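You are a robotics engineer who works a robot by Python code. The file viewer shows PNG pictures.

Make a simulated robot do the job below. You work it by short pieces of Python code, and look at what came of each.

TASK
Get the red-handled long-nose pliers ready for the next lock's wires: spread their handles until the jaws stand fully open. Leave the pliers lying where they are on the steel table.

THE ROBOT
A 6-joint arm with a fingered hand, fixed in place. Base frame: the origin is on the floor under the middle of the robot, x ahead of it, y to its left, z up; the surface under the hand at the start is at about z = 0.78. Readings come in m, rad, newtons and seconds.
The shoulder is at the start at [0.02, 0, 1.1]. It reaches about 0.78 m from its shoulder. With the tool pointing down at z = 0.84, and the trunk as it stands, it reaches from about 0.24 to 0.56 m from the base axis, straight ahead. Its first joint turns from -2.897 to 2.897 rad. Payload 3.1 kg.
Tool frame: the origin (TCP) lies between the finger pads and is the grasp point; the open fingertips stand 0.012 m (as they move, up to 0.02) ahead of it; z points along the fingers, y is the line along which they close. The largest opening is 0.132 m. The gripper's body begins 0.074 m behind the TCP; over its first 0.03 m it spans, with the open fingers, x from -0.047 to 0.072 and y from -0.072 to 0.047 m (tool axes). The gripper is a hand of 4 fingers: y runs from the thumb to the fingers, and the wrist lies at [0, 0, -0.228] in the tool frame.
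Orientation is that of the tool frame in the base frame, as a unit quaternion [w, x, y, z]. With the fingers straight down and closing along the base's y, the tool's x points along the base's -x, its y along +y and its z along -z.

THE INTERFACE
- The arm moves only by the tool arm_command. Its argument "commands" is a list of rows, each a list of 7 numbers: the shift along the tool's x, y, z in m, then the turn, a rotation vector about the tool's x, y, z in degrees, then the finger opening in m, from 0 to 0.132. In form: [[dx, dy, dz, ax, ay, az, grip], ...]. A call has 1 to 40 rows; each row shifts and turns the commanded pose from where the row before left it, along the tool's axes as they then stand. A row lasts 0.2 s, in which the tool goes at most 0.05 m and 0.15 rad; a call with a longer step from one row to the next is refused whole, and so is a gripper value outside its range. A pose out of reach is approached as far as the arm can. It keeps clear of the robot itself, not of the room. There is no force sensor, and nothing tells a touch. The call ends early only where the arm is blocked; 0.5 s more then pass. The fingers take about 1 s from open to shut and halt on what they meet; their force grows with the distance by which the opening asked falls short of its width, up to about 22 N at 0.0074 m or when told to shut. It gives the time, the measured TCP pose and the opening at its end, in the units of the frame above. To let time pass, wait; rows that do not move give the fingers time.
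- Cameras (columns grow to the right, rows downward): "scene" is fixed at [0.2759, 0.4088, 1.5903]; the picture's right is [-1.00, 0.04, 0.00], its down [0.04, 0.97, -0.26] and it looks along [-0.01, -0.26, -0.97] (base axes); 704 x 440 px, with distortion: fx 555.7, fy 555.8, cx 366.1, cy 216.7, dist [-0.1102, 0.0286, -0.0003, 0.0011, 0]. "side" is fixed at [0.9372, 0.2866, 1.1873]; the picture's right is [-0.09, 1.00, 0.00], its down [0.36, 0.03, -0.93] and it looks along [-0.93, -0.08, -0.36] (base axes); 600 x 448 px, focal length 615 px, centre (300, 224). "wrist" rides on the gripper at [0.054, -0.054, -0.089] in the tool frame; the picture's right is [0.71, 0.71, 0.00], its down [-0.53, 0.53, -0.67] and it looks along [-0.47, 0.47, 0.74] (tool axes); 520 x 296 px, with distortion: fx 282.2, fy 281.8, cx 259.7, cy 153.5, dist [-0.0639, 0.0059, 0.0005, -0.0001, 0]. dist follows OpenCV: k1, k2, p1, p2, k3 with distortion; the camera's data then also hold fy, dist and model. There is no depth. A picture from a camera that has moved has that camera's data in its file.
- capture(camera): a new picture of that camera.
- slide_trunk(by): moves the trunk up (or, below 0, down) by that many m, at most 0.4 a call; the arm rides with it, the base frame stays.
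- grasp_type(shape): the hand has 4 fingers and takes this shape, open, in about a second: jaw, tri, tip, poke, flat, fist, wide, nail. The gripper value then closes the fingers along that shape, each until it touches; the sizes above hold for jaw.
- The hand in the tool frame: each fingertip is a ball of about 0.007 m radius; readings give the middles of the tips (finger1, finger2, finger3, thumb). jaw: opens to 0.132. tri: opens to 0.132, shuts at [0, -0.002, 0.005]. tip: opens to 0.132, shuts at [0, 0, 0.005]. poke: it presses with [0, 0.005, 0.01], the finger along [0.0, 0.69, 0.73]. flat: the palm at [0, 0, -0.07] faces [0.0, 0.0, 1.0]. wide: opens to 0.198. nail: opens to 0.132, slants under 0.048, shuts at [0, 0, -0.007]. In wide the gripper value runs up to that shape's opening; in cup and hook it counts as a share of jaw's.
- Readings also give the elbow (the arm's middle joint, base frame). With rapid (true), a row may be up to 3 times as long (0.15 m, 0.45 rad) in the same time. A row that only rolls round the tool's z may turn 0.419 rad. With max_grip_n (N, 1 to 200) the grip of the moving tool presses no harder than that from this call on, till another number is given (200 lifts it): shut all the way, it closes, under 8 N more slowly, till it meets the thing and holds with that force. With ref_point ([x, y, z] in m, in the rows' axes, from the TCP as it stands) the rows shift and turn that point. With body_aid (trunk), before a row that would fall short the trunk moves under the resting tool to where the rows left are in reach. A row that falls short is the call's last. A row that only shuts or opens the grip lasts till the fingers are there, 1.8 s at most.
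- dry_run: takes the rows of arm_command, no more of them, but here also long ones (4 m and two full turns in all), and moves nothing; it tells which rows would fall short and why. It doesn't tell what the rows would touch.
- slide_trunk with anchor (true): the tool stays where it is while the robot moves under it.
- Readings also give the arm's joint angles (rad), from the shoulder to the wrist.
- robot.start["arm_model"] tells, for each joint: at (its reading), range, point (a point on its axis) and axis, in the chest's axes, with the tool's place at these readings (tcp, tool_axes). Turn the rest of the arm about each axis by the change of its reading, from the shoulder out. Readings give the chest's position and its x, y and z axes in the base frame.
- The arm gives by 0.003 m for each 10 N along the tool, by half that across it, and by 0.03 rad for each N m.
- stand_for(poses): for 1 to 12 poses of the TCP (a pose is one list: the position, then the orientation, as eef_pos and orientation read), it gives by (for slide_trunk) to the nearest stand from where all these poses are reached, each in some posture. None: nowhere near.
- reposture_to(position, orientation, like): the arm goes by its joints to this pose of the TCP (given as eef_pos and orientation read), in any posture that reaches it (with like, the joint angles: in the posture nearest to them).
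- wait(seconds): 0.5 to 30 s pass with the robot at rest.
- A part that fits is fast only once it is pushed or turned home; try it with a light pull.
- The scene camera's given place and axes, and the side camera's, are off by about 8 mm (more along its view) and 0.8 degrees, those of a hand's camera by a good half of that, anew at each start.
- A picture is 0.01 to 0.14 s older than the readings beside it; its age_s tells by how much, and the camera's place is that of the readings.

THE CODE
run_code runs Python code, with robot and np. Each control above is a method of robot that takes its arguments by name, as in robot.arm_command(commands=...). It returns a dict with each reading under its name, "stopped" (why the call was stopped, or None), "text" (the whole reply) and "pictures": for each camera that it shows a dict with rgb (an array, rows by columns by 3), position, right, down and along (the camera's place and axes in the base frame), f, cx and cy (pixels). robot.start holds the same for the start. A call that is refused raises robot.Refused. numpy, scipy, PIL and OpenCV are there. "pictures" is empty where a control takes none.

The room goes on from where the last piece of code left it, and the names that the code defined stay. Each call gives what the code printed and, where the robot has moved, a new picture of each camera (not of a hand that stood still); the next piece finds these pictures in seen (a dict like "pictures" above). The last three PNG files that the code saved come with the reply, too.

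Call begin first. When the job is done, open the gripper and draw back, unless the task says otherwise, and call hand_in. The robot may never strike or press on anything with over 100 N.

Request:
begin()

```text
The code runs in /workdir/runs/start0.
time_s: 0.0
eef_pos: [0.4433, 0.1228, 1.0355]
orientation: [-0.001, 0.0, 1.0, -0.001]
grip_width: 0.1316
shape: jaw
fingertips: [[0.0718, 0.0002, 0.0054], [0.0001, 0.0716, 0.0054], [-0.0721, 0.0, 0.005], [0.0, -0.0726, 0.0046]]
joint angles: [-0.279, 0.546, 0.0, 1.344, 0.0, 1.251, -1.292]
elbow: [0.1838, 0.0475, 1.317]
trunk travel left (down, up): [-0.225, 0.161]
chest position: [0.0018, 0.0021, 1.1]
chest axes: [[1.0, 0.0004, -0.0012], [-0.0004, 1.0, -0.0011], [0.0012, 0.0011, 1.0]]
at 0 s; pictures: scene, wrist, side
```

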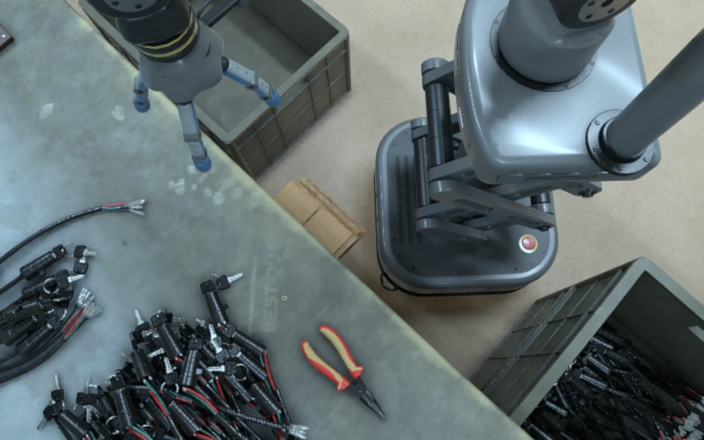

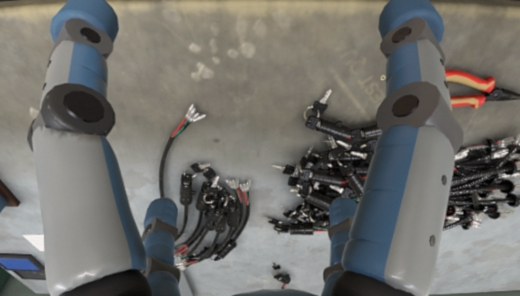

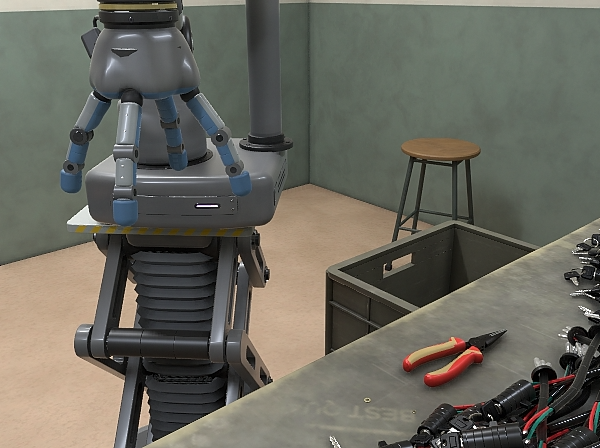

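```python
import cv2, json
from PIL import Image
print(robot.start.keys())
for k,v in robot.start.items():
    if k!='pictures': print(k, v)
for k,p in robot.start['pictures'].items():
    print(k,{a:b for a,b in p.items() if a!='rgb'})
P0=robot.start['pictures']
def crop(p,box,s,name):
    im=Image.fromarray(np.asarray(p['rgb']).astype(np.uint8)).crop(box)
    im=im.resize((im.width*s,im.height*s),Image.BICUBIC); im.save(name)
crop(P0['scene'],(280,305,410,435),7,'a.png')
crop(P0['side'],(385,310,525,400),7,'b.png')
```

```text
dict_keys(['stopped', 'text', 'time_s', 'eef_pos', 'orientation', 'grip_width', 'shape', 'fingertips', 'joint angles', 'elbow', 'trunk travel left (down, up)', 'chest position', 'chest axes', 'pictures', 'arm_model'])
stopped None
text time_s: 0.0
eef_pos: [0.4433, 0.1228, 1.0355]
orientation: [-0.001, 0.0, 1.0, -0.001]
grip_width: 0.1316
shape: jaw
fingertips: [[0.0718, 0.0002, 0.0054], [0.0001, 0.0716, 0.0054], [-0.0721, 0.0, 0.005], [0.0, -0.0726, 0.0046]]
joint angles: [-0.279, 0.546, 0.0, 1.344, 0.0, 1.251, -1.292]
elbow: [0.1838, 0.0475, 1.317]
trunk travel left (down, up): [-0.225, 0.161]
chest position: [0.0018, 0.0021, 1.1]
chest axes: [[1.0, 0.0004, -0.0012], [-0.0004, 1.0, -0.0011], [0.0012, 0.0011, 1.0]]
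time_s 0.0
eef_pos [0.4433, 0.1228, 1.0355]
orientation [-0.001, 0.0, 1.0, -0.001]
grip_width 0.1316
shape jaw
fingertips [[0.0718, 0.0002, 0.0054], [0.0001, 0.0716, 0.0054], [-0.0721, 0.0, 0.005], [0.0, -0.0726, 0.0046]]
joint angles [-0.279, 0.546, 0.0, 1.344, 0.0, 1.251, -1.292]
elbow [0.1838, 0.0475, 1.317]
trunk travel left (down, up) [-0.225, 0.161]
chest position [0.0018, 0.0021, 1.1]
chest axes [[1.0, 0.0004, -0.0012], [-0.0004, 1.0, -0.0011], [0.0012, 0.0011, 1.0]]
arm_model {'at': [-0.2789, 0.54611, 0.0, 1.34425, 0.0, 1.25105, -1.29224], 'range': [[-2.86234, 2.86234], [-1.46608, 2.05949], [0.0, 0.0], [0.03491, 2.56563], [-2.86234, 2.86234], [-2.00713, 2.00713], [-3.00197, 3.00197]], 'point': [[0.0189, -0.001, -0.1504], [0.0187, -0.0012, 0.0007], [0.0597, 0.0105, 0.0712], [0.1832, 0.0458, 0.2183], [0.2722, 0.0713, 0.2231], [0.4401, 0.1194, 0.1657], [0.4402, 0.1195, 0.0957]], 'axis': [[0.0012, 0.0011, -1.0], [-0.2753, 0.9613, 0.0007], [0.0, 0.0, 0.0], [-0.2753, 0.9613, 0.0007], [0.9131, 0.2617, -0.3127], [-0.2754, 0.9613, 0.0006], [0.0015, 0.0011, -1.0]], 'slides': [False, False, False, False, False, False, False], 'tcp': [0.4404, 0.1197, -0.0622], 'tool_axes': [[-1.0, -0.0004, -0.0015], [-0.0004, 1.0, 0.0011], [0.0015, 0.0011, -1.0]]}
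scene {'position': array([0.2759, 0.4088, 1.5903]), 'right': array([-0.999 ,  0.0446,  0.    ]), 'down': array([ 0.043 ,  0.9651, -0.2584]), 'along': array([-0.0115, -0.2581, -0.966 ]), 'f': 555.7, 'cx': 366.1, 'cy': 216.7, 'fy': 555.8, 'dist': array([-0.1102,  0.0286, -0.0003,  0.0011,  0.    ]), 'model': 'radial', 'age_s': 0.05}
wrist {'position': array([0.3891, 0.0676, 1.1231]), 'right': array([-0.7063,  0.7079, -0.0008]), 'down': array([0.5267, 0.5262, 0.6675]), 'along': array([ 0.473 ,  0.4711, -0.7445]), 'f': 282.2, 'cx': 259.7, 'cy': 153.5, 'fy': 281.8, 'dist': array([-0.0639,  0.0059,  0.0005, -0.0001,  0.    ]), 'model': 'radial', 'age_s': 0.036}
side {'position': array([0.9372, 0.2866, 1.1873]), 'right': array([-0.0852,  0.9964,  0.    ]), 'down': array([ 0.3565,  0.0305, -0.9338]), 'along': array([-0.9304, -0.0795, -0.3578]), 'f': 615.4, 'cx': 300.0, 'cy': 224.0, 'age_s': 0.072}
at 0 s; pictures: a.png, b.png
```

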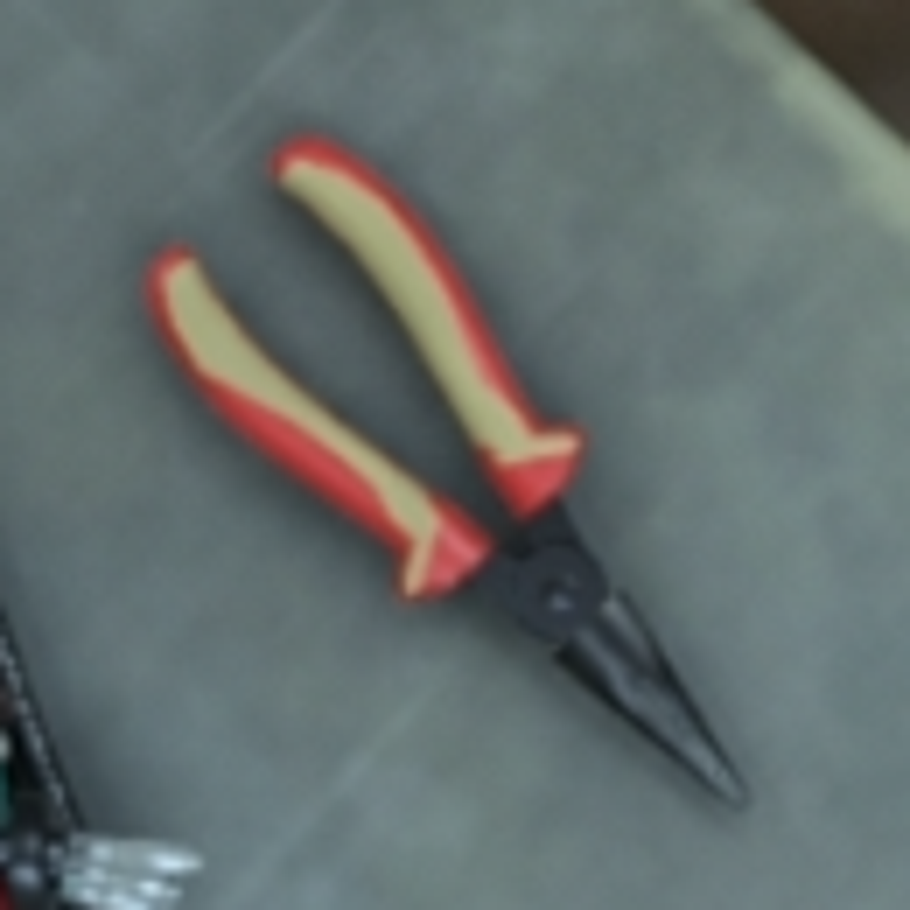

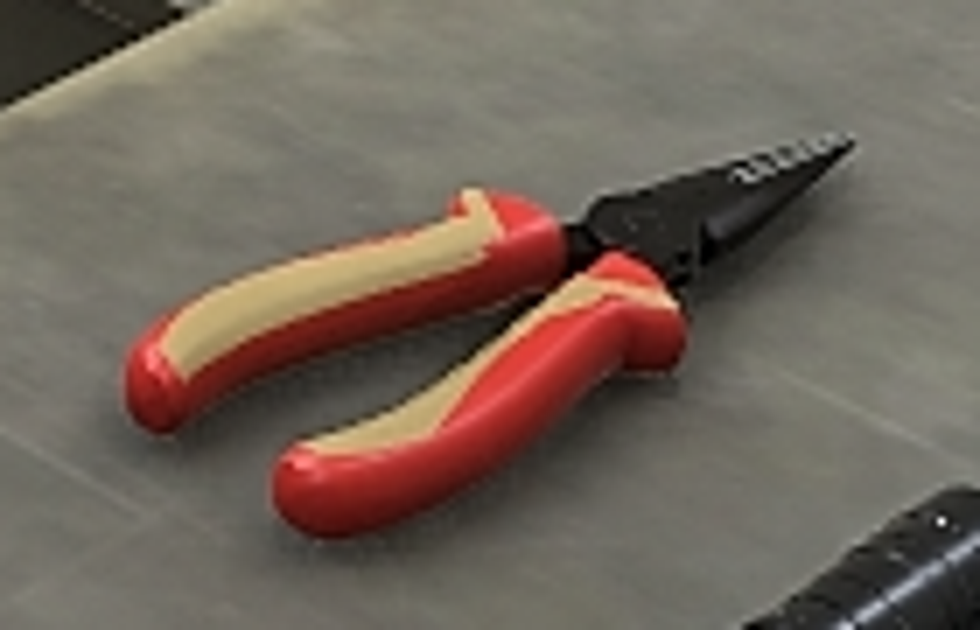

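```python
from scipy.spatial.transform import Rotation as Rot
def ray(p,uv):
    K=np.array([[p['f'],0,p['cx']],[0,p.get('fy',p['f']),p['cy']],[0,0,1]],float)
    d=np.array(p.get('dist',np.zeros(5)),float)
    n=cv2.undistortPoints(np.array([[uv]],float),K,d)[0,0]
    v=np.array(p['right'])*n[0]+np.array(p['down'])*n[1]+np.array(p['along'])
    return np.array(p['position'],float),v/np.linalg.norm(v)
def onz(p,uv,z):
    o,v=ray(p,uv); return o+v*(z-o[2])/v[2]
def proj(p,X):
    X=np.atleast_2d(np.array(X,float))
    K=np.array([[p['f'],0,p['cx']],[0,p.get('fy',p['f']),p['cy']],[0,0,1]],float)
    d=np.array(p.get('dist',np.zeros(5)),float)
    R=np.array([p['right'],p['down'],p['along']],float)
    c=(X-np.array(p['position']))@R.T
    return cv2.projectPoints(c,np.zeros(3),np.zeros(3),K,d)[0][:,0]
def tri(obs):
    A=np.zeros((3,3));b=np.zeros(3);rs=[]
    for p,uv in obs:
        o,v=ray(p,uv);M=np.eye(3)-np.outer(v,v);A+=M;b+=M@o;rs.append((o,M))
    X=np.linalg.solve(A,b)
    return X,[round(float(np.linalg.norm(M@(X-o))),4) for o,M in rs]
def uncrop(box,s,uv): return (box[0]+(uv[0]+.5)/s-.5, box[1]+(uv[1]+.5)/s-.5)
np.set_printoptions(precision=4,suppress=True)
A=lambda uv:uncrop((280,305),7,uv); B=lambda uv:uncrop((385,310),7,uv)
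for n,a,b in [('tip',(742,805),(855,142)),('pivot',(560,595),(645,222)),('h1end',(295,165),(155,380)),('h2end',(172,270),(305,480))]:
    print(n,tri([(P0['scene'],A(a)),(P0['side'],B(b))]),onz(P0['scene'],A(a),0.79),onz(P0['side'],B(b),0.79))
```

```text
tip (array([0.2527, 0.485 , 0.792 ]), [0.0002, 0.0002]) [0.2526 0.485  0.79  ] [0.2492 0.4862 0.79  ]
pivot (array([0.2865, 0.4427, 0.7942]), [0.0002, 0.0002]) [0.2866 0.4431 0.79  ] [0.2795 0.4441 0.79  ]
h1end (array([0.3367, 0.3562, 0.7912]), [0.0001, 0.0001]) [0.3368 0.3561 0.79  ] [0.3349 0.3564 0.79  ]
h2end (array([0.3622, 0.3768, 0.7913]), [0.0006, 0.0006]) [0.3623 0.3761 0.79  ] [0.3605 0.3777 0.79  ]
at 0 s; pictures: none, as the robot has not moved
```

```python
def Rof(q): return Rot.from_quat([q[1],q[2],q[3],q[0]])
def show(r):
    print({k:r[k] for k in ['time_s','eef_pos','orientation','grip_width','fingertips','joint angles','stopped']})
r=robot.grasp_type(shape='tip'); show(r)
r=robot.arm_command(commands=[[0,0,0,0,0,0,0.0]]); show(r)
print(r['text'])
last=r
```

```text
{'time_s': 0.9, 'eef_pos': [0.4434, 0.1227, 1.0352], 'orientation': [-0.001, 0.0, 1.0, -0.001], 'grip_width': 0.1317, 'fingertips': [[0.0939, -0.0003, -0.0076], [0.0001, 0.0716, 0.0054], [-0.0938, -0.0002, -0.0082], [0.0, -0.0726, 0.0046]], 'joint angles': [-0.279, 0.548, 0.0, 1.342, 0.0, 1.251, -1.292], 'stopped': None}
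{'time_s': 7.2, 'eef_pos': [0.4423, 0.1206, 1.0372], 'orientation': [-0.001, -0.001, 1.0, -0.001], 'grip_width': 0.02, 'fingertips': [[0.0957, -0.0005, -0.0093], [-0.0001, 0.0028, 0.0044], [-0.0955, 0.0, -0.0102], [-0.0001, -0.031, 0.0052]], 'joint angles': [-0.278, 0.541, 0.0, 1.346, 0.0, 1.255, -1.293], 'stopped': None}
time_s: 7.2
eef_pos: [0.4423, 0.1206, 1.0372]
orientation: [-0.001, -0.001, 1.0, -0.001]
grip_width: 0.02
shape: tip
fingertips: [[0.0957, -0.0005, -0.0093], [-0.0001, 0.0028, 0.0044], [-0.0955, 0.0, -0.0102], [-0.0001, -0.031, 0.0052]]
joint angles: [-0.278, 0.541, 0.0, 1.346, 0.0, 1.255, -1.293]
elbow: [0.1842, 0.0468, 1.3161]
joints allow a turn about the tool's z of: [4.189, -1.571]
trunk travel left (down, up): [-0.225, 0.161]
chest position: [0.0017, 0.002, 1.1]
chest axes: [[1.0, 0.0, -0.0011], [0.0, 1.0, -0.001], [0.0011, 0.001, 1.0]]
at 7 s; pictures: scene, wrist, side
```

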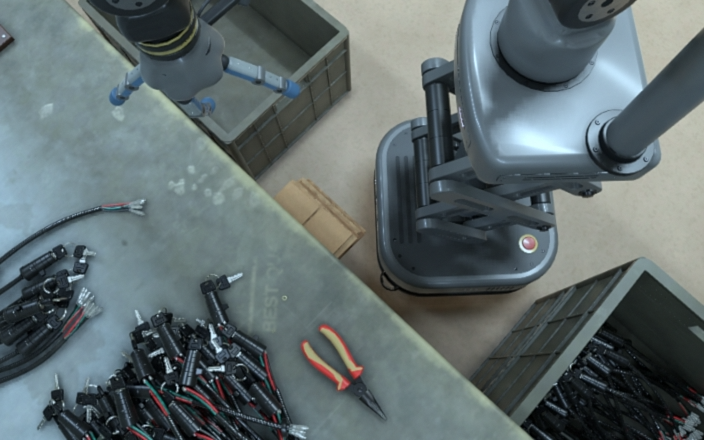

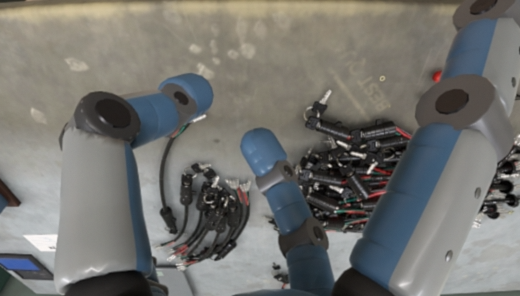

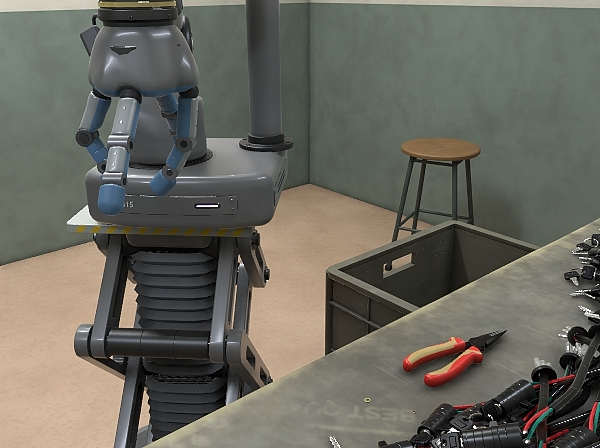

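```python
r=robot.wait(seconds=1.5); show(r)
r=robot.arm_command(commands=[[0,0,0,0,0,0,0.0]]*3); show(r)
last=r
```

```text
{'time_s': 9.5, 'eef_pos': [0.4424, 0.1207, 1.0371], 'orientation': [-0.001, 0.0, 1.0, -0.001], 'grip_width': 0.0, 'fingertips': [[0.0827, 0.0003, -0.0003], [-0.0001, 0.0028, 0.0044], [-0.0833, 0.0002, 0.0001], [0.0002, -0.0041, 0.004]], 'joint angles': [-0.278, 0.543, 0.0, 1.346, 0.0, 1.255, -1.293], 'stopped': None}
{'time_s': 10.3, 'eef_pos': [0.4423, 0.1207, 1.0371], 'orientation': [-0.001, 0.0, 1.0, -0.001], 'grip_width': 0.0, 'fingertips': [[0.0764, 0.0002, 0.0033], [-0.0001, 0.0028, 0.0044], [-0.0756, 0.0, 0.0043], [0.0002, -0.0041, 0.004]], 'joint angles': [-0.278, 0.541, 0.0, 1.346, 0.0, 1.255, -1.293], 'stopped': None}
at 10 s; pictures: scene, wrist, side
```

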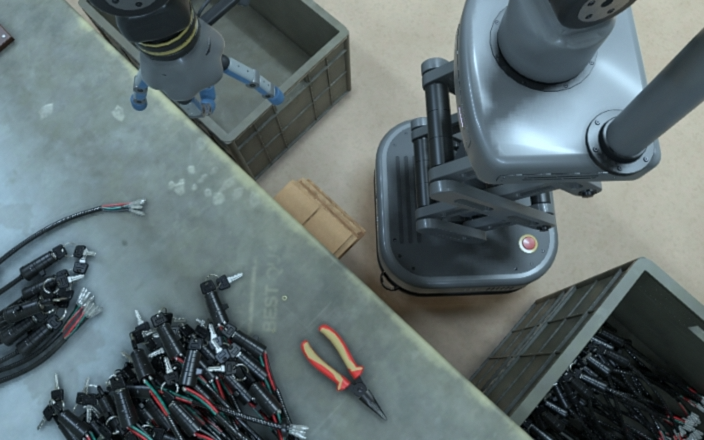

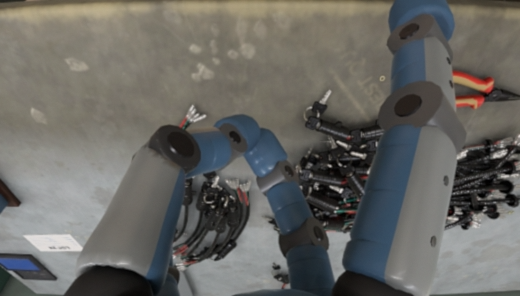

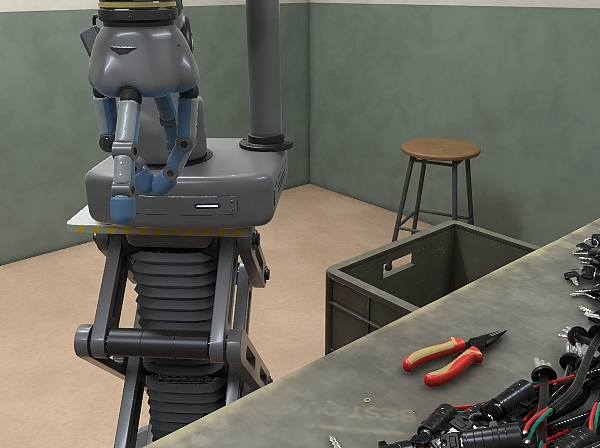

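```python
for i in range(4):
    r=robot.wait(seconds=1.5); print(r['time_s'],r['grip_width'],r['fingertips'])
p=robot.capture(camera='side')['pictures']['side']
crop(p,(60,60,220,240),5,'a.png')
```

```text
11.8 0.0 [[0.0764, 0.0002, 0.0033], [-0.0001, 0.0028, 0.0044], [-0.0756, 0.0, 0.0043], [0.0002, -0.0041, 0.004]]
13.3 0.0 [[0.0764, 0.0002, 0.0033], [-0.0001, 0.0028, 0.0044], [-0.0756, 0.0, 0.0043], [0.0002, -0.0041, 0.004]]
14.8 0.0 [[0.0764, 0.0002, 0.0033], [-0.0001, 0.0028, 0.0044], [-0.0756, 0.0, 0.0043], [0.0002, -0.0041, 0.004]]
16.3 0.0 [[0.0764, 0.0002, 0.0033], [-0.0001, 0.0028, 0.0044], [-0.0756, 0.0, 0.0043], [0.0002, -0.0041, 0.004]]
at 16 s; pictures: scene, wrist, side, a.png
```

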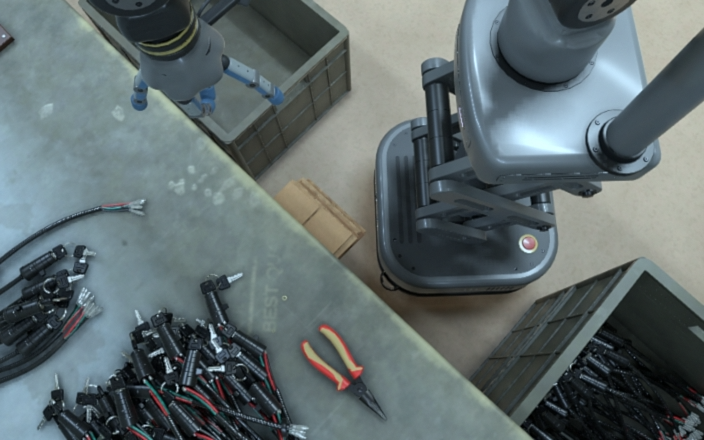

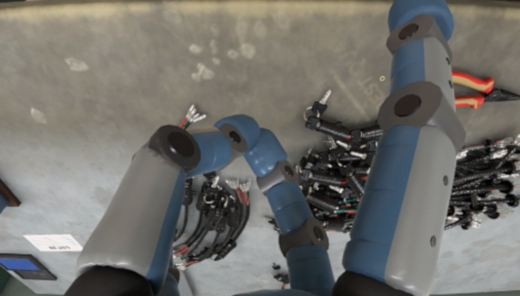

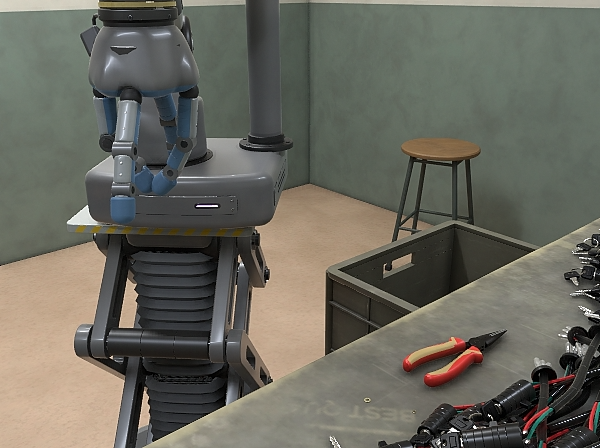

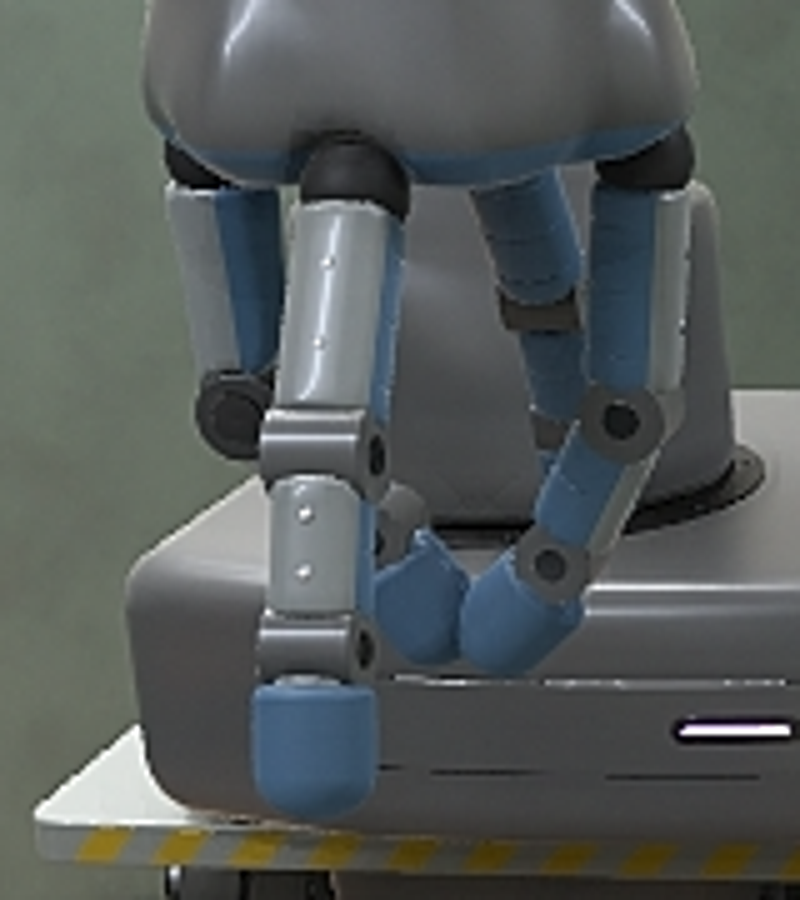

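```python
def ft(r): print(r['time_s'],r['grip_width'],r['fingertips'],r['stopped'])
for g in [0.004,0.01,0.02,0.04,0.06,0.09,0.12]:
    r=robot.arm_command(commands=[[0,0,0,0,0,0,g]]); print('g',g); ft(r)
    r=robot.wait(seconds=1.0); ft(r)
```

```text
g 0.004
17.1 0.0037 [[0.0952, 0.0006, -0.008], [0.0009, 0.0077, 0.0049], [-0.0952, -0.0002, -0.0086], [-0.0002, -0.0071, 0.0054]] None
18.1 0.0039 [[0.0964, 0.0, -0.0088], [-0.0003, 0.0099, 0.0054], [-0.0961, -0.0001, -0.0088], [0.0001, -0.0096, 0.0049]] None
g 0.01
18.7 0.0097 [[0.0964, 0.0, -0.0088], [0.001, 0.0112, 0.0041], [-0.0961, -0.0001, -0.0088], [-0.0006, -0.0111, 0.0048]] None
19.7 0.0098 [[0.0964, 0.0, -0.0088], [0.001, 0.0112, 0.0041], [-0.0961, -0.0001, -0.0088], [-0.0006, -0.0111, 0.0048]] None
g 0.02
20.5 0.0198 [[0.0964, 0.0, -0.0088], [0.0004, 0.0163, 0.0045], [-0.0961, -0.0001, -0.0088], [-0.0001, -0.0165, 0.005]] None
21.5 0.0203 [[0.0964, 0.0, -0.0088], [-0.0002, 0.0166, 0.0047], [-0.0961, -0.0001, -0.0088], [-0.0001, -0.0165, 0.005]] None
g 0.04
22.3 0.0398 [[0.0964, 0.0, -0.0088], [-0.0001, 0.0273, 0.0045], [-0.0961, -0.0001, -0.0088], [0.0006, -0.0263, 0.0044]] None
23.3 0.0399 [[0.0964, 0.0, -0.0088], [-0.0001, 0.0273, 0.0045], [-0.0961, -0.0001, -0.0088], [0.0006, -0.0263, 0.0044]] None
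g 0.06
24.1 0.0594 [[0.0964, 0.0, -0.0088], [0.0005, 0.0374, 0.005], [-0.0961, -0.0001, -0.0088], [-0.0002, -0.0363, 0.005]] None
25.1 0.06 [[0.0964, 0.0, -0.0088], [0.0005, 0.0374, 0.005], [-0.0961, -0.0001, -0.0088], [0.0007, -0.037, 0.0048]] None
g 0.09
25.9 0.0889 [[0.0964, 0.0, -0.0088], [0.0001, 0.0504, 0.0057], [-0.0961, -0.0001, -0.0088], [-0.0003, -0.053, 0.0039]] None
26.9 0.089 [[0.0964, 0.0, -0.0088], [0.0001, 0.0504, 0.0057], [-0.0961, -0.0001, -0.0088], [-0.0003, -0.053, 0.0039]] None
g 0.12
27.9 0.119 [[0.0964, 0.0, -0.0088], [0.0006, 0.0674, 0.0058], [-0.0961, -0.0001, -0.0088], [-0.0002, -0.0668, 0.0048]] None
28.9 0.119 [[0.0964, 0.0, -0.0088], [0.0006, 0.0674, 0.0058], [-0.0961, -0.0001, -0.0088], [-0.0002, -0.0668, 0.0048]] None
at 29 s; pictures: scene, wrist, side
```

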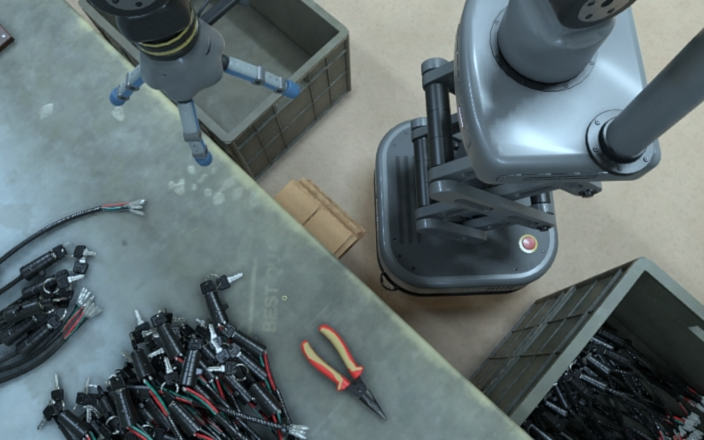

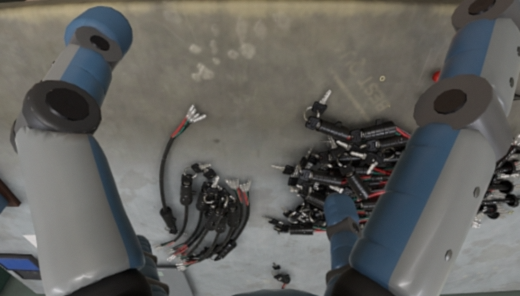

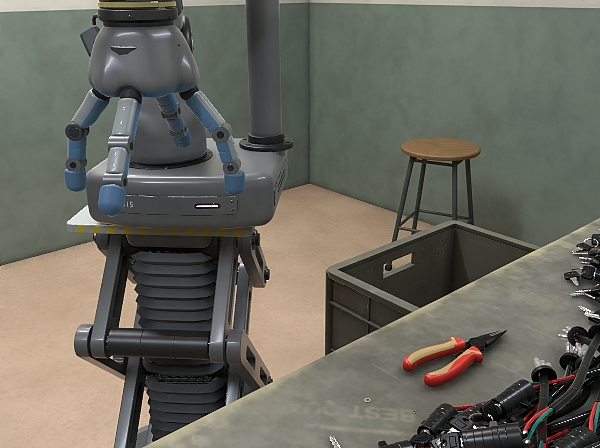

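```python
def pose(r): return np.array(r['eef_pos']),Rof(r['orientation'])
def Rtool(yaw_deg,tilt_deg=0):
    # tool x along base heading yaw, z down; tilt>0 lifts the +x side
    a=np.radians(yaw_deg); x=np.array([np.cos(a),np.sin(a),0]); z=np.array([0,0,-1.]); y=np.cross(z,x)
    return Rot.from_matrix(np.c_[x,y,z])*Rot.from_rotvec([0,np.radians(tilt_deg),0])
def rows_to(p0,R0,p1,R1,g,step=0.03,astep=0.1,g0=None):
    rv=(R0.inv()*R1).as_rotvec()
    n=int(max(1,np.ceil(np.linalg.norm(p1-p0)/step),np.ceil(np.linalg.norm(rv)/astep)))
    rows=[];R=R0
    for i in range(n):
        d=R.inv().apply((p1-p0)/n)
        gi=g if g0 is None else g0+(g-g0)*(i+1)/n
        rows.append([*map(float,d),*map(float,np.degrees(rv/n)),float(gi)])
        R=R*Rot.from_rotvec(rv/n)
    return rows
def go(p1,R1,g,step=0.03,astep=0.1,dry=False):
    global last
    p0,R0=pose(last)
    rows=rows_to(p0,R0,np.array(p1,float),R1,g,step,astep)
    if dry: 
        print(robot.dry_run(commands=rows)['text']); return
    last=robot.arm_command(commands=rows); show(last); return last
last=r
yaw=np.degrees(np.arctan2(0.774,-0.633)); print(yaw)
go([0.335,0.385,1.0],Rtool(yaw),0.12,dry=True)
go([0.335,0.385,1.0],Rtool(yaw),0.12)
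go([0.335,0.385,0.90],Rtool(yaw),0.12)
```

```text
129.27731149018413
every row is in reach
fingertips at the last pose, as now bent (base frame): [[0.274, 0.459, 1.009], [0.387, 0.428, 0.994], [0.395, 0.311, 1.009], [0.283, 0.343, 0.995]]
{'time_s': 31.5, 'eef_pos': [0.333, 0.3841, 0.9988], 'orientation': [0.002, 0.428, 0.904, 0.001], 'grip_width': 0.119, 'fingertips': [[0.0964, 0.0, -0.0088], [0.0006, 0.0674, 0.0058], [-0.0961, -0.0001, -0.0088], [-0.0002, -0.0668, 0.0048]], 'joint angles': [-0.89, 0.82, 0.0, 1.005, -0.003, 1.314, 0.204], 'stopped': None}
{'time_s': 32.8, 'eef_pos': [0.3366, 0.386, 0.8996], 'orientation': [0.002, 0.428, 0.904, 0.001], 'grip_width': 0.119, 'fingertips': [[0.0964, 0.0, -0.0088], [-0.0001, 0.0675, 0.0056], [-0.0961, -0.0001, -0.0088], [-0.0002, -0.0668, 0.0048]], 'joint angles': [-0.885, 0.958, 0.0, 1.117, -0.003, 1.063, 0.199], 'stopped': None}
at 33 s; pictures: scene, wrist, side
```

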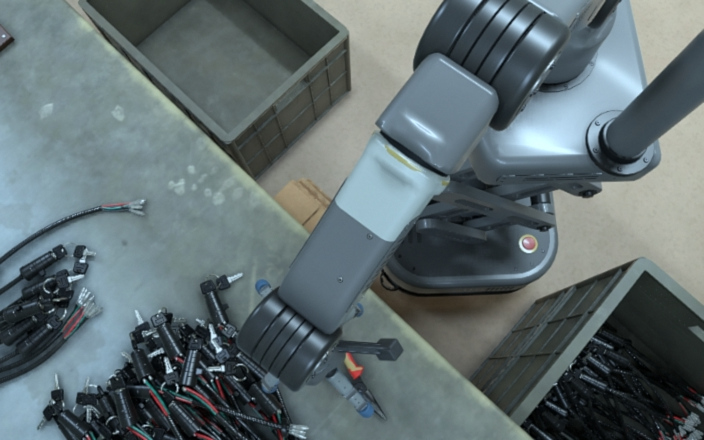

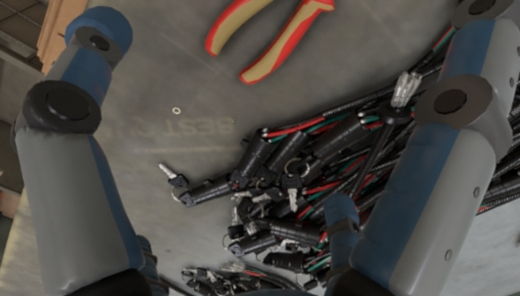

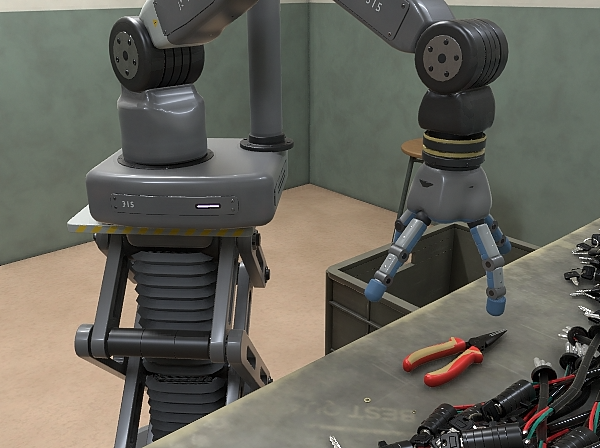

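```python
W1=seen['wrist']; S1=seen['side']; r1=last
go([0.24,0.415,0.90],Rtool(yaw),0.12)
W2=robot.capture(camera='wrist')['pictures']['wrist']; S2=robot.capture(camera='side')['pictures']['side']; r2=last
go([0.275,0.41,0.85],Rtool(yaw),0.12)
W3=robot.capture(camera='wrist')['pictures']['wrist']; S3=robot.capture(camera='side')['pictures']['side']; r3=last
crop(W2,(130,0,400,296),4,'a.png')
crop(W3,(130,0,400,296),4,'b.png')
crop(W1,(130,0,400,296),4,'c.png')
```

```text
{'time_s': 34.1, 'eef_pos': [0.2402, 0.4156, 0.9011], 'orientation': [-0.002, 0.428, 0.904, -0.002], 'grip_width': 0.119, 'fingertips': [[0.0964, 0.0, -0.0088], [-0.0001, 0.0675, 0.0056], [-0.0961, -0.0001, -0.0088], [-0.0002, -0.0668, 0.0048]], 'joint angles': [-1.08, 0.841, 0.0, 1.339, 0.005, 0.963, 0.389], 'stopped': None}
{'time_s': 35.2, 'eef_pos': [0.276, 0.4091, 0.8505], 'orientation': [0.0, 0.427, 0.904, 0.003], 'grip_width': 0.119, 'fingertips': [[0.0964, 0.0, -0.0088], [-0.0001, 0.0675, 0.0056], [-0.0961, -0.0001, -0.0088], [-0.0002, -0.0668, 0.0048]], 'joint angles': [-1.011, 0.99, 0.0, 1.26, 0.003, 0.887, 0.321], 'stopped': None}
at 35 s; pictures: scene, wrist, side, a.png, b.png, c.png
```

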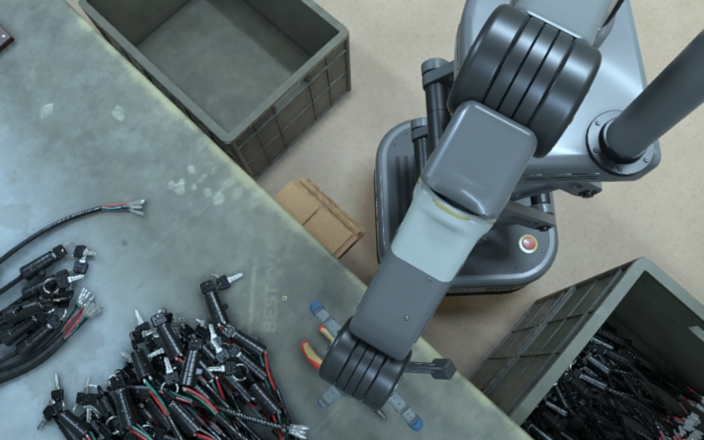

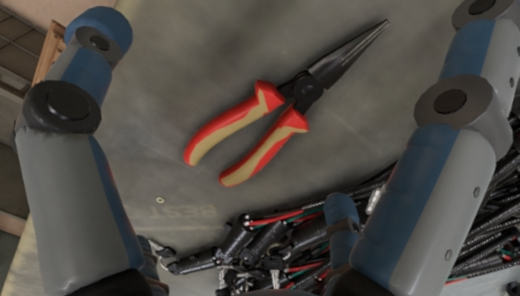

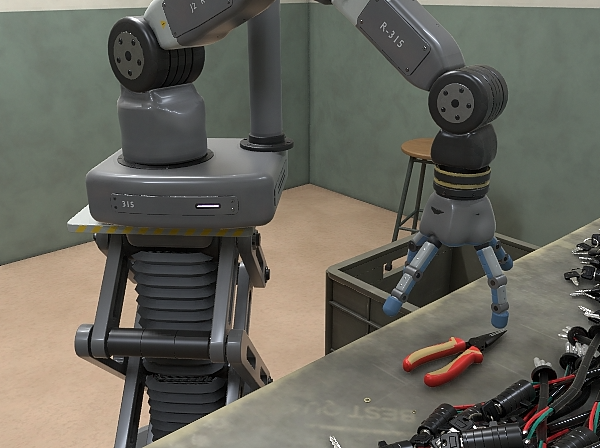

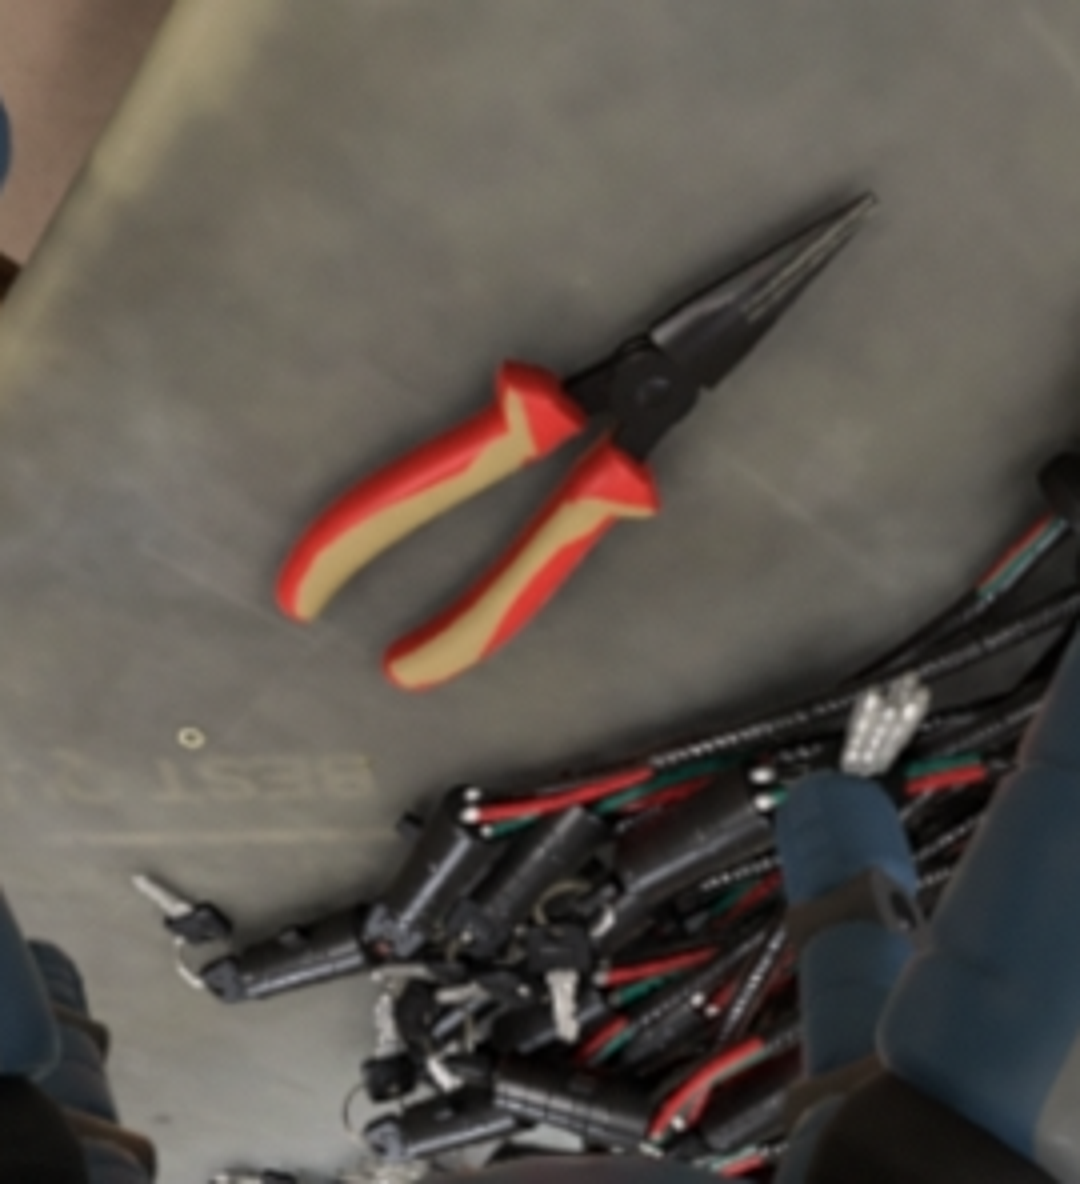

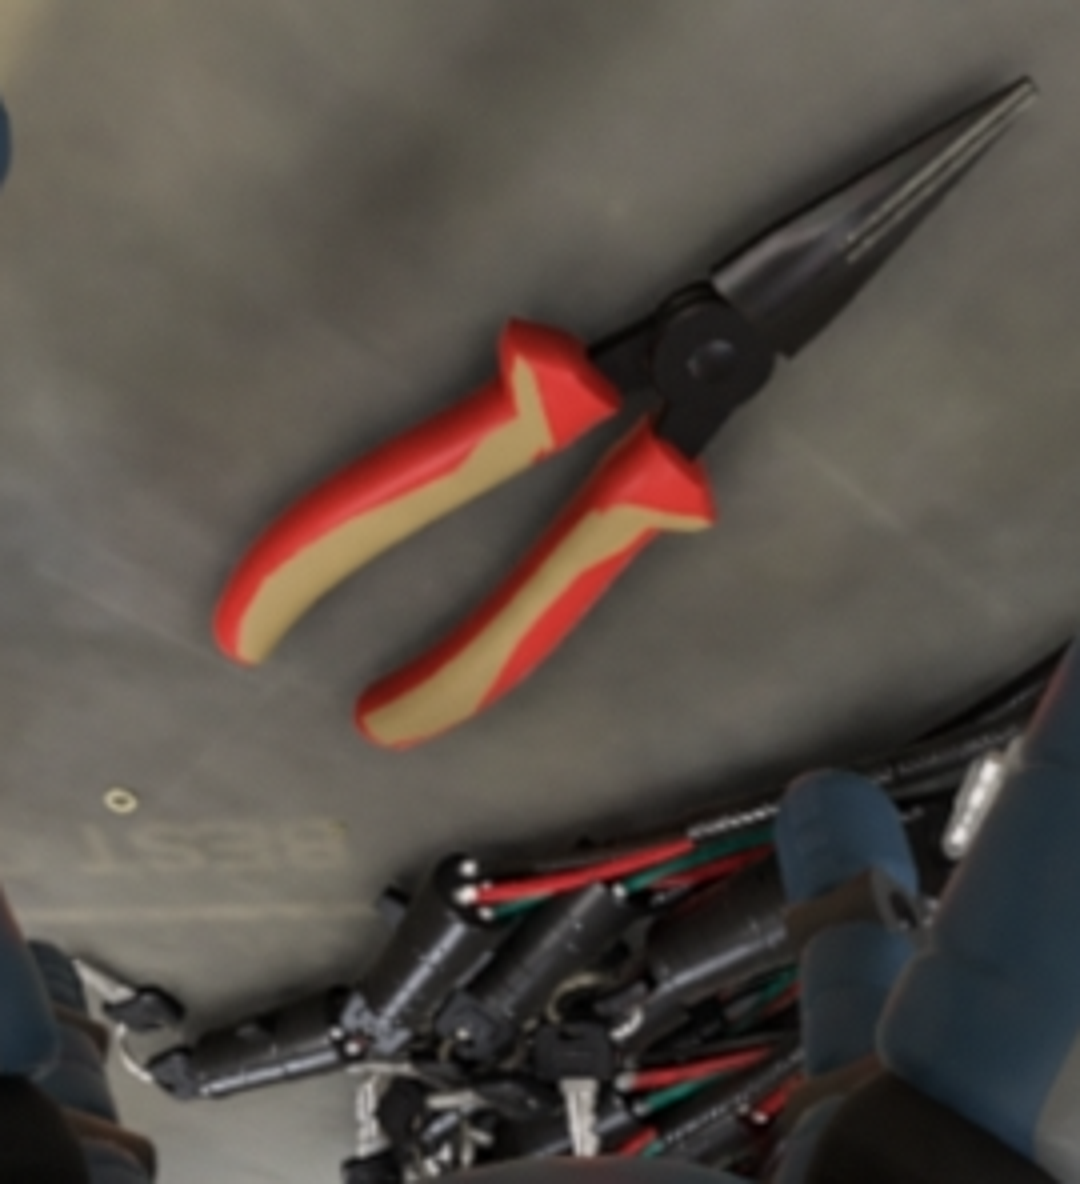

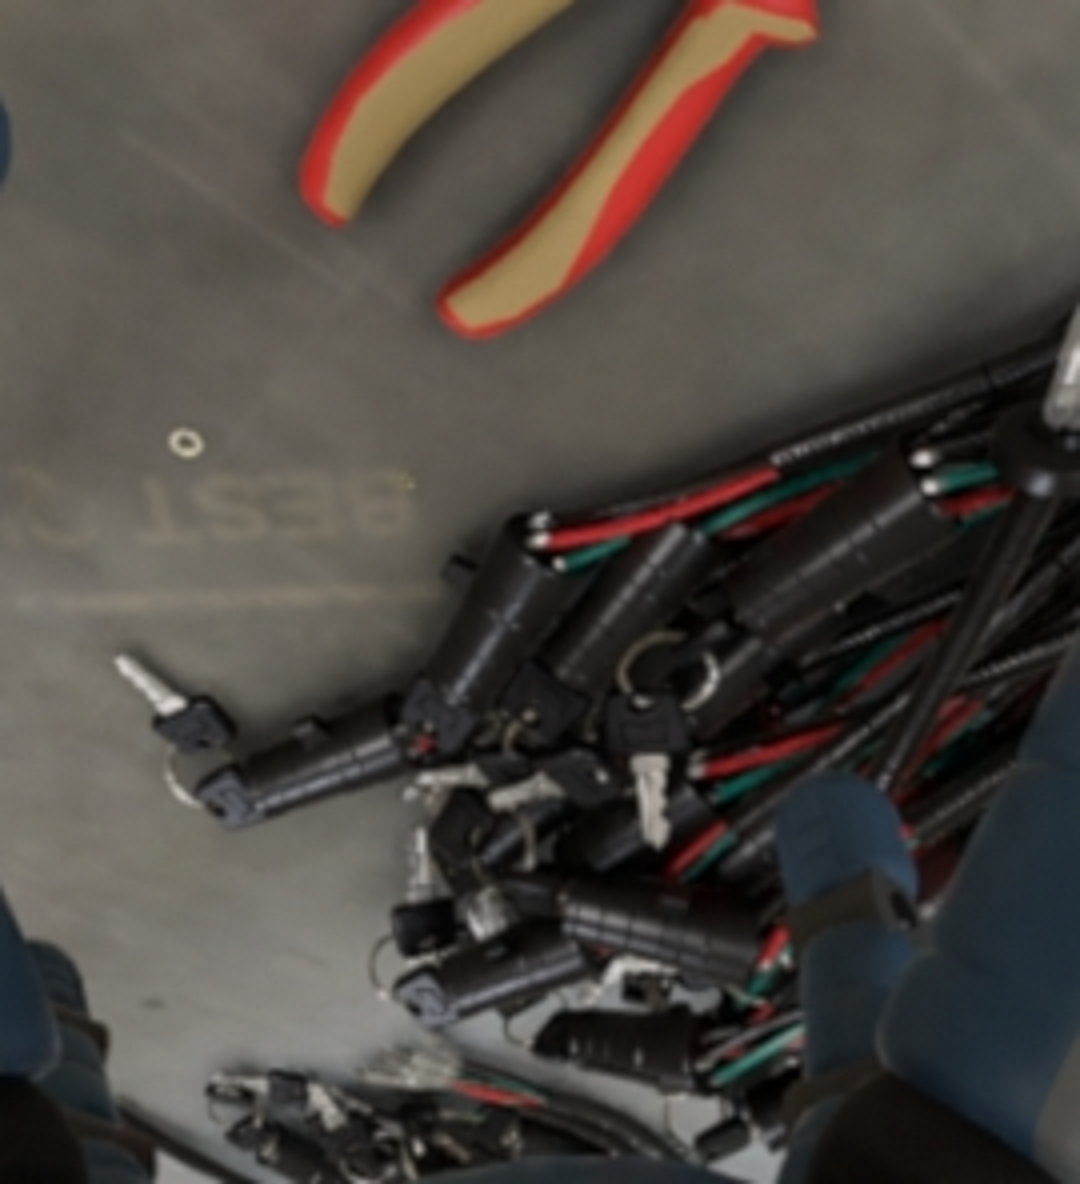

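```python
from scipy.optimize import least_squares
C=lambda uv:uncrop((130,0),4,uv)
def blob(p,uv,rad=4):
    im=np.asarray(p['rgb']).astype(float).mean(2); u,v=int(round(uv[0])),int(round(uv[1]))
    w=im[v-rad:v+rad+1,u-rad:u+rad+1]; w=np.clip(w-np.median(w)-8,0,None)
    yy,xx=np.mgrid[v-rad:v+rad+1,u-rad:u+rad+1]; return ((w*xx).sum()/w.sum(),(w*yy).sum()/w.sum())
W0=P0['wrist'];SC=P0['scene'];SD=P0['side']
obs={'washer':[('w',W1,C((185,442))),('w',W2,C((190,737))),('w',W3,C((120,800))),('w',W0,blob(W0,(381,78))),('sc',SC,blob(SC,(284,298))),('sd',SD,blob(SD,(367,400)))],
'flange':[('w',W1,C((812,33))),('w',W2,C((652,511))),('w',W3,C((708,522))),('sc',SC,A((411,590))),('sd',SD,B((674,303)))],
'd1':[('w',W1,C((541,519))),('w',W2,C((472,795))),('w',W3,C((469,867)))],
'd2':[('w',W1,C((541,541))),('w',W2,C((471,816))),('w',W3,C((469,895)))],
'key':[('w',W1,C((120,660))),('w',W2,C((137,880))),('w',W0,(330,90.5)),('sc',SC,(242.5,274.5))],
'pivot':[('w',W2,C((655,388))),('w',W3,C((711,359))),('sc',SC,A((556,592))),('sd',SD,B((645,222)))],
'nose':[('w',W2,C((872,197))),('w',W3,C((1033,85))),('sc',SC,A((742,805))),('sd',SD,B((855,142)))],
}
for k,o in obs.items():
    print(k,tri([(p,uv) for c,p,uv in o if c=='w']),tri([(p,uv) for c,p,uv in o]))
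def adj(p,d):
    q=dict(p); R=np.array([p['right'],p['down'],p['along']],float).T
    q['position']=np.array(p['position'])+R@d[:3]
    R2=R@Rot.from_rotvec(d[3:]).as_matrix(); q['right'],q['down'],q['along']=R2.T
    return q
def tipsw(r):
    p,R=pose(r); return p+R.apply(np.array(r['fingertips']))
for r_,S in [(r1,S1),(r2,S2),(r3,S3)]:
    print(proj(S,tipsw(r_)))
print(proj(SD,tipsw(robot.start)),proj(SC,tipsw(robot.start)))
print(proj(W3,tipsw(r3)))
def mark(p,pts,box,s,name):
    im=Image.fromarray(np.asarray(p['rgb']).astype(np.uint8)).crop(box)
    im=np.array(im.resize((im.width*s,im.height*s),Image.BICUBIC))
    cam=np.array(p['position'])
    for X in pts:
        uv=proj(p,X)[0]; rr=0.007*p['f']/np.dot(X-cam,p['along'])*s
        c=(int((uv[0]+.5-box[0])*s),int((uv[1]+.5-box[1])*s))
        cv2.circle(im,c,int(rr),(255,255,0),1); cv2.circle(im,c,2,(255,255,0),-1)
    Image.fromarray(im).save(name)
mark(S3,tipsw(r3),(370,220,540,400),6,'a.png')
mark(W3,tipsw(r3),(0,0,520,296),2,'b.png')
mark(SD,tipsw(robot.start),(50,120,270,240),5,'c.png')
```

```text
washer (array([0.3936, 0.306 , 0.7747]), [0.001, 0.0004, 0.0007, 0.0018]) (array([0.3914, 0.3078, 0.7775]), [0.0015, 0.0011, 0.0015, 0.0039, 0.0005, 0.0041])
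flange (array([0.3162, 0.4372, 0.7876]), [0.0001, 0.0003, 0.0003]) (array([0.3139, 0.4385, 0.7932]), [0.0027, 0.0021, 0.0025, 0.003, 0.0044])
d1 (array([0.4191, 0.3836, 0.7798]), [0.0003, 0.0003, 0.0002]) (array([0.4191, 0.3836, 0.7798]), [0.0003, 0.0003, 0.0002])
d2 (array([0.4199, 0.3835, 0.787 ]), [0.0004, 0.0002, 0.0003]) (array([0.4199, 0.3835, 0.787 ]), [0.0004, 0.0002, 0.0003])
key (array([0.4559, 0.2703, 0.7784]), [0.001, 0.0011, 0.0018]) (array([0.4548, 0.271 , 0.7788]), [0.0012, 0.0008, 0.0024, 0.0021])
pivot (array([0.2932, 0.4394, 0.7741]), [0.0002, 0.0002]) (array([0.2848, 0.4402, 0.7913]), [0.0024, 0.0034, 0.0034, 0.0033])
nose (array([0.2492, 0.479 , 0.7869]), [0.0001, 0.0001]) (array([0.2503, 0.4824, 0.7877]), [0.0036, 0.0036, 0.0036, 0.0045])
[[501.4574 250.3816]
 [491.9567 308.1263]
 [372.729  294.274 ]
 [397.7269 261.0917]]
[[508.7811 219.9638]
 [501.3485 266.9412]
 [397.3236 254.5483]
 [416.2946 229.5659]]
[[504.9926 267.3497]
 [497.2456 321.7313]
 [390.7706 310.0644]
 [410.8855 277.4801]]
[[181.3476 161.9925]
 [241.443  186.3643]
 [130.3197 212.246 ]
 [ 77.1288 180.9429]] [[268.9405 102.6099]
 [202.8791 165.901 ]
 [142.5512 109.2123]
 [207.9369  48.7207]]
[[530.1621 -29.4282]
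 [346.5432 210.0139]
 [137.7614 252.1152]
 [112.7308  31.9142]]
at 35 s; pictures: a.png, b.png, c.png
```

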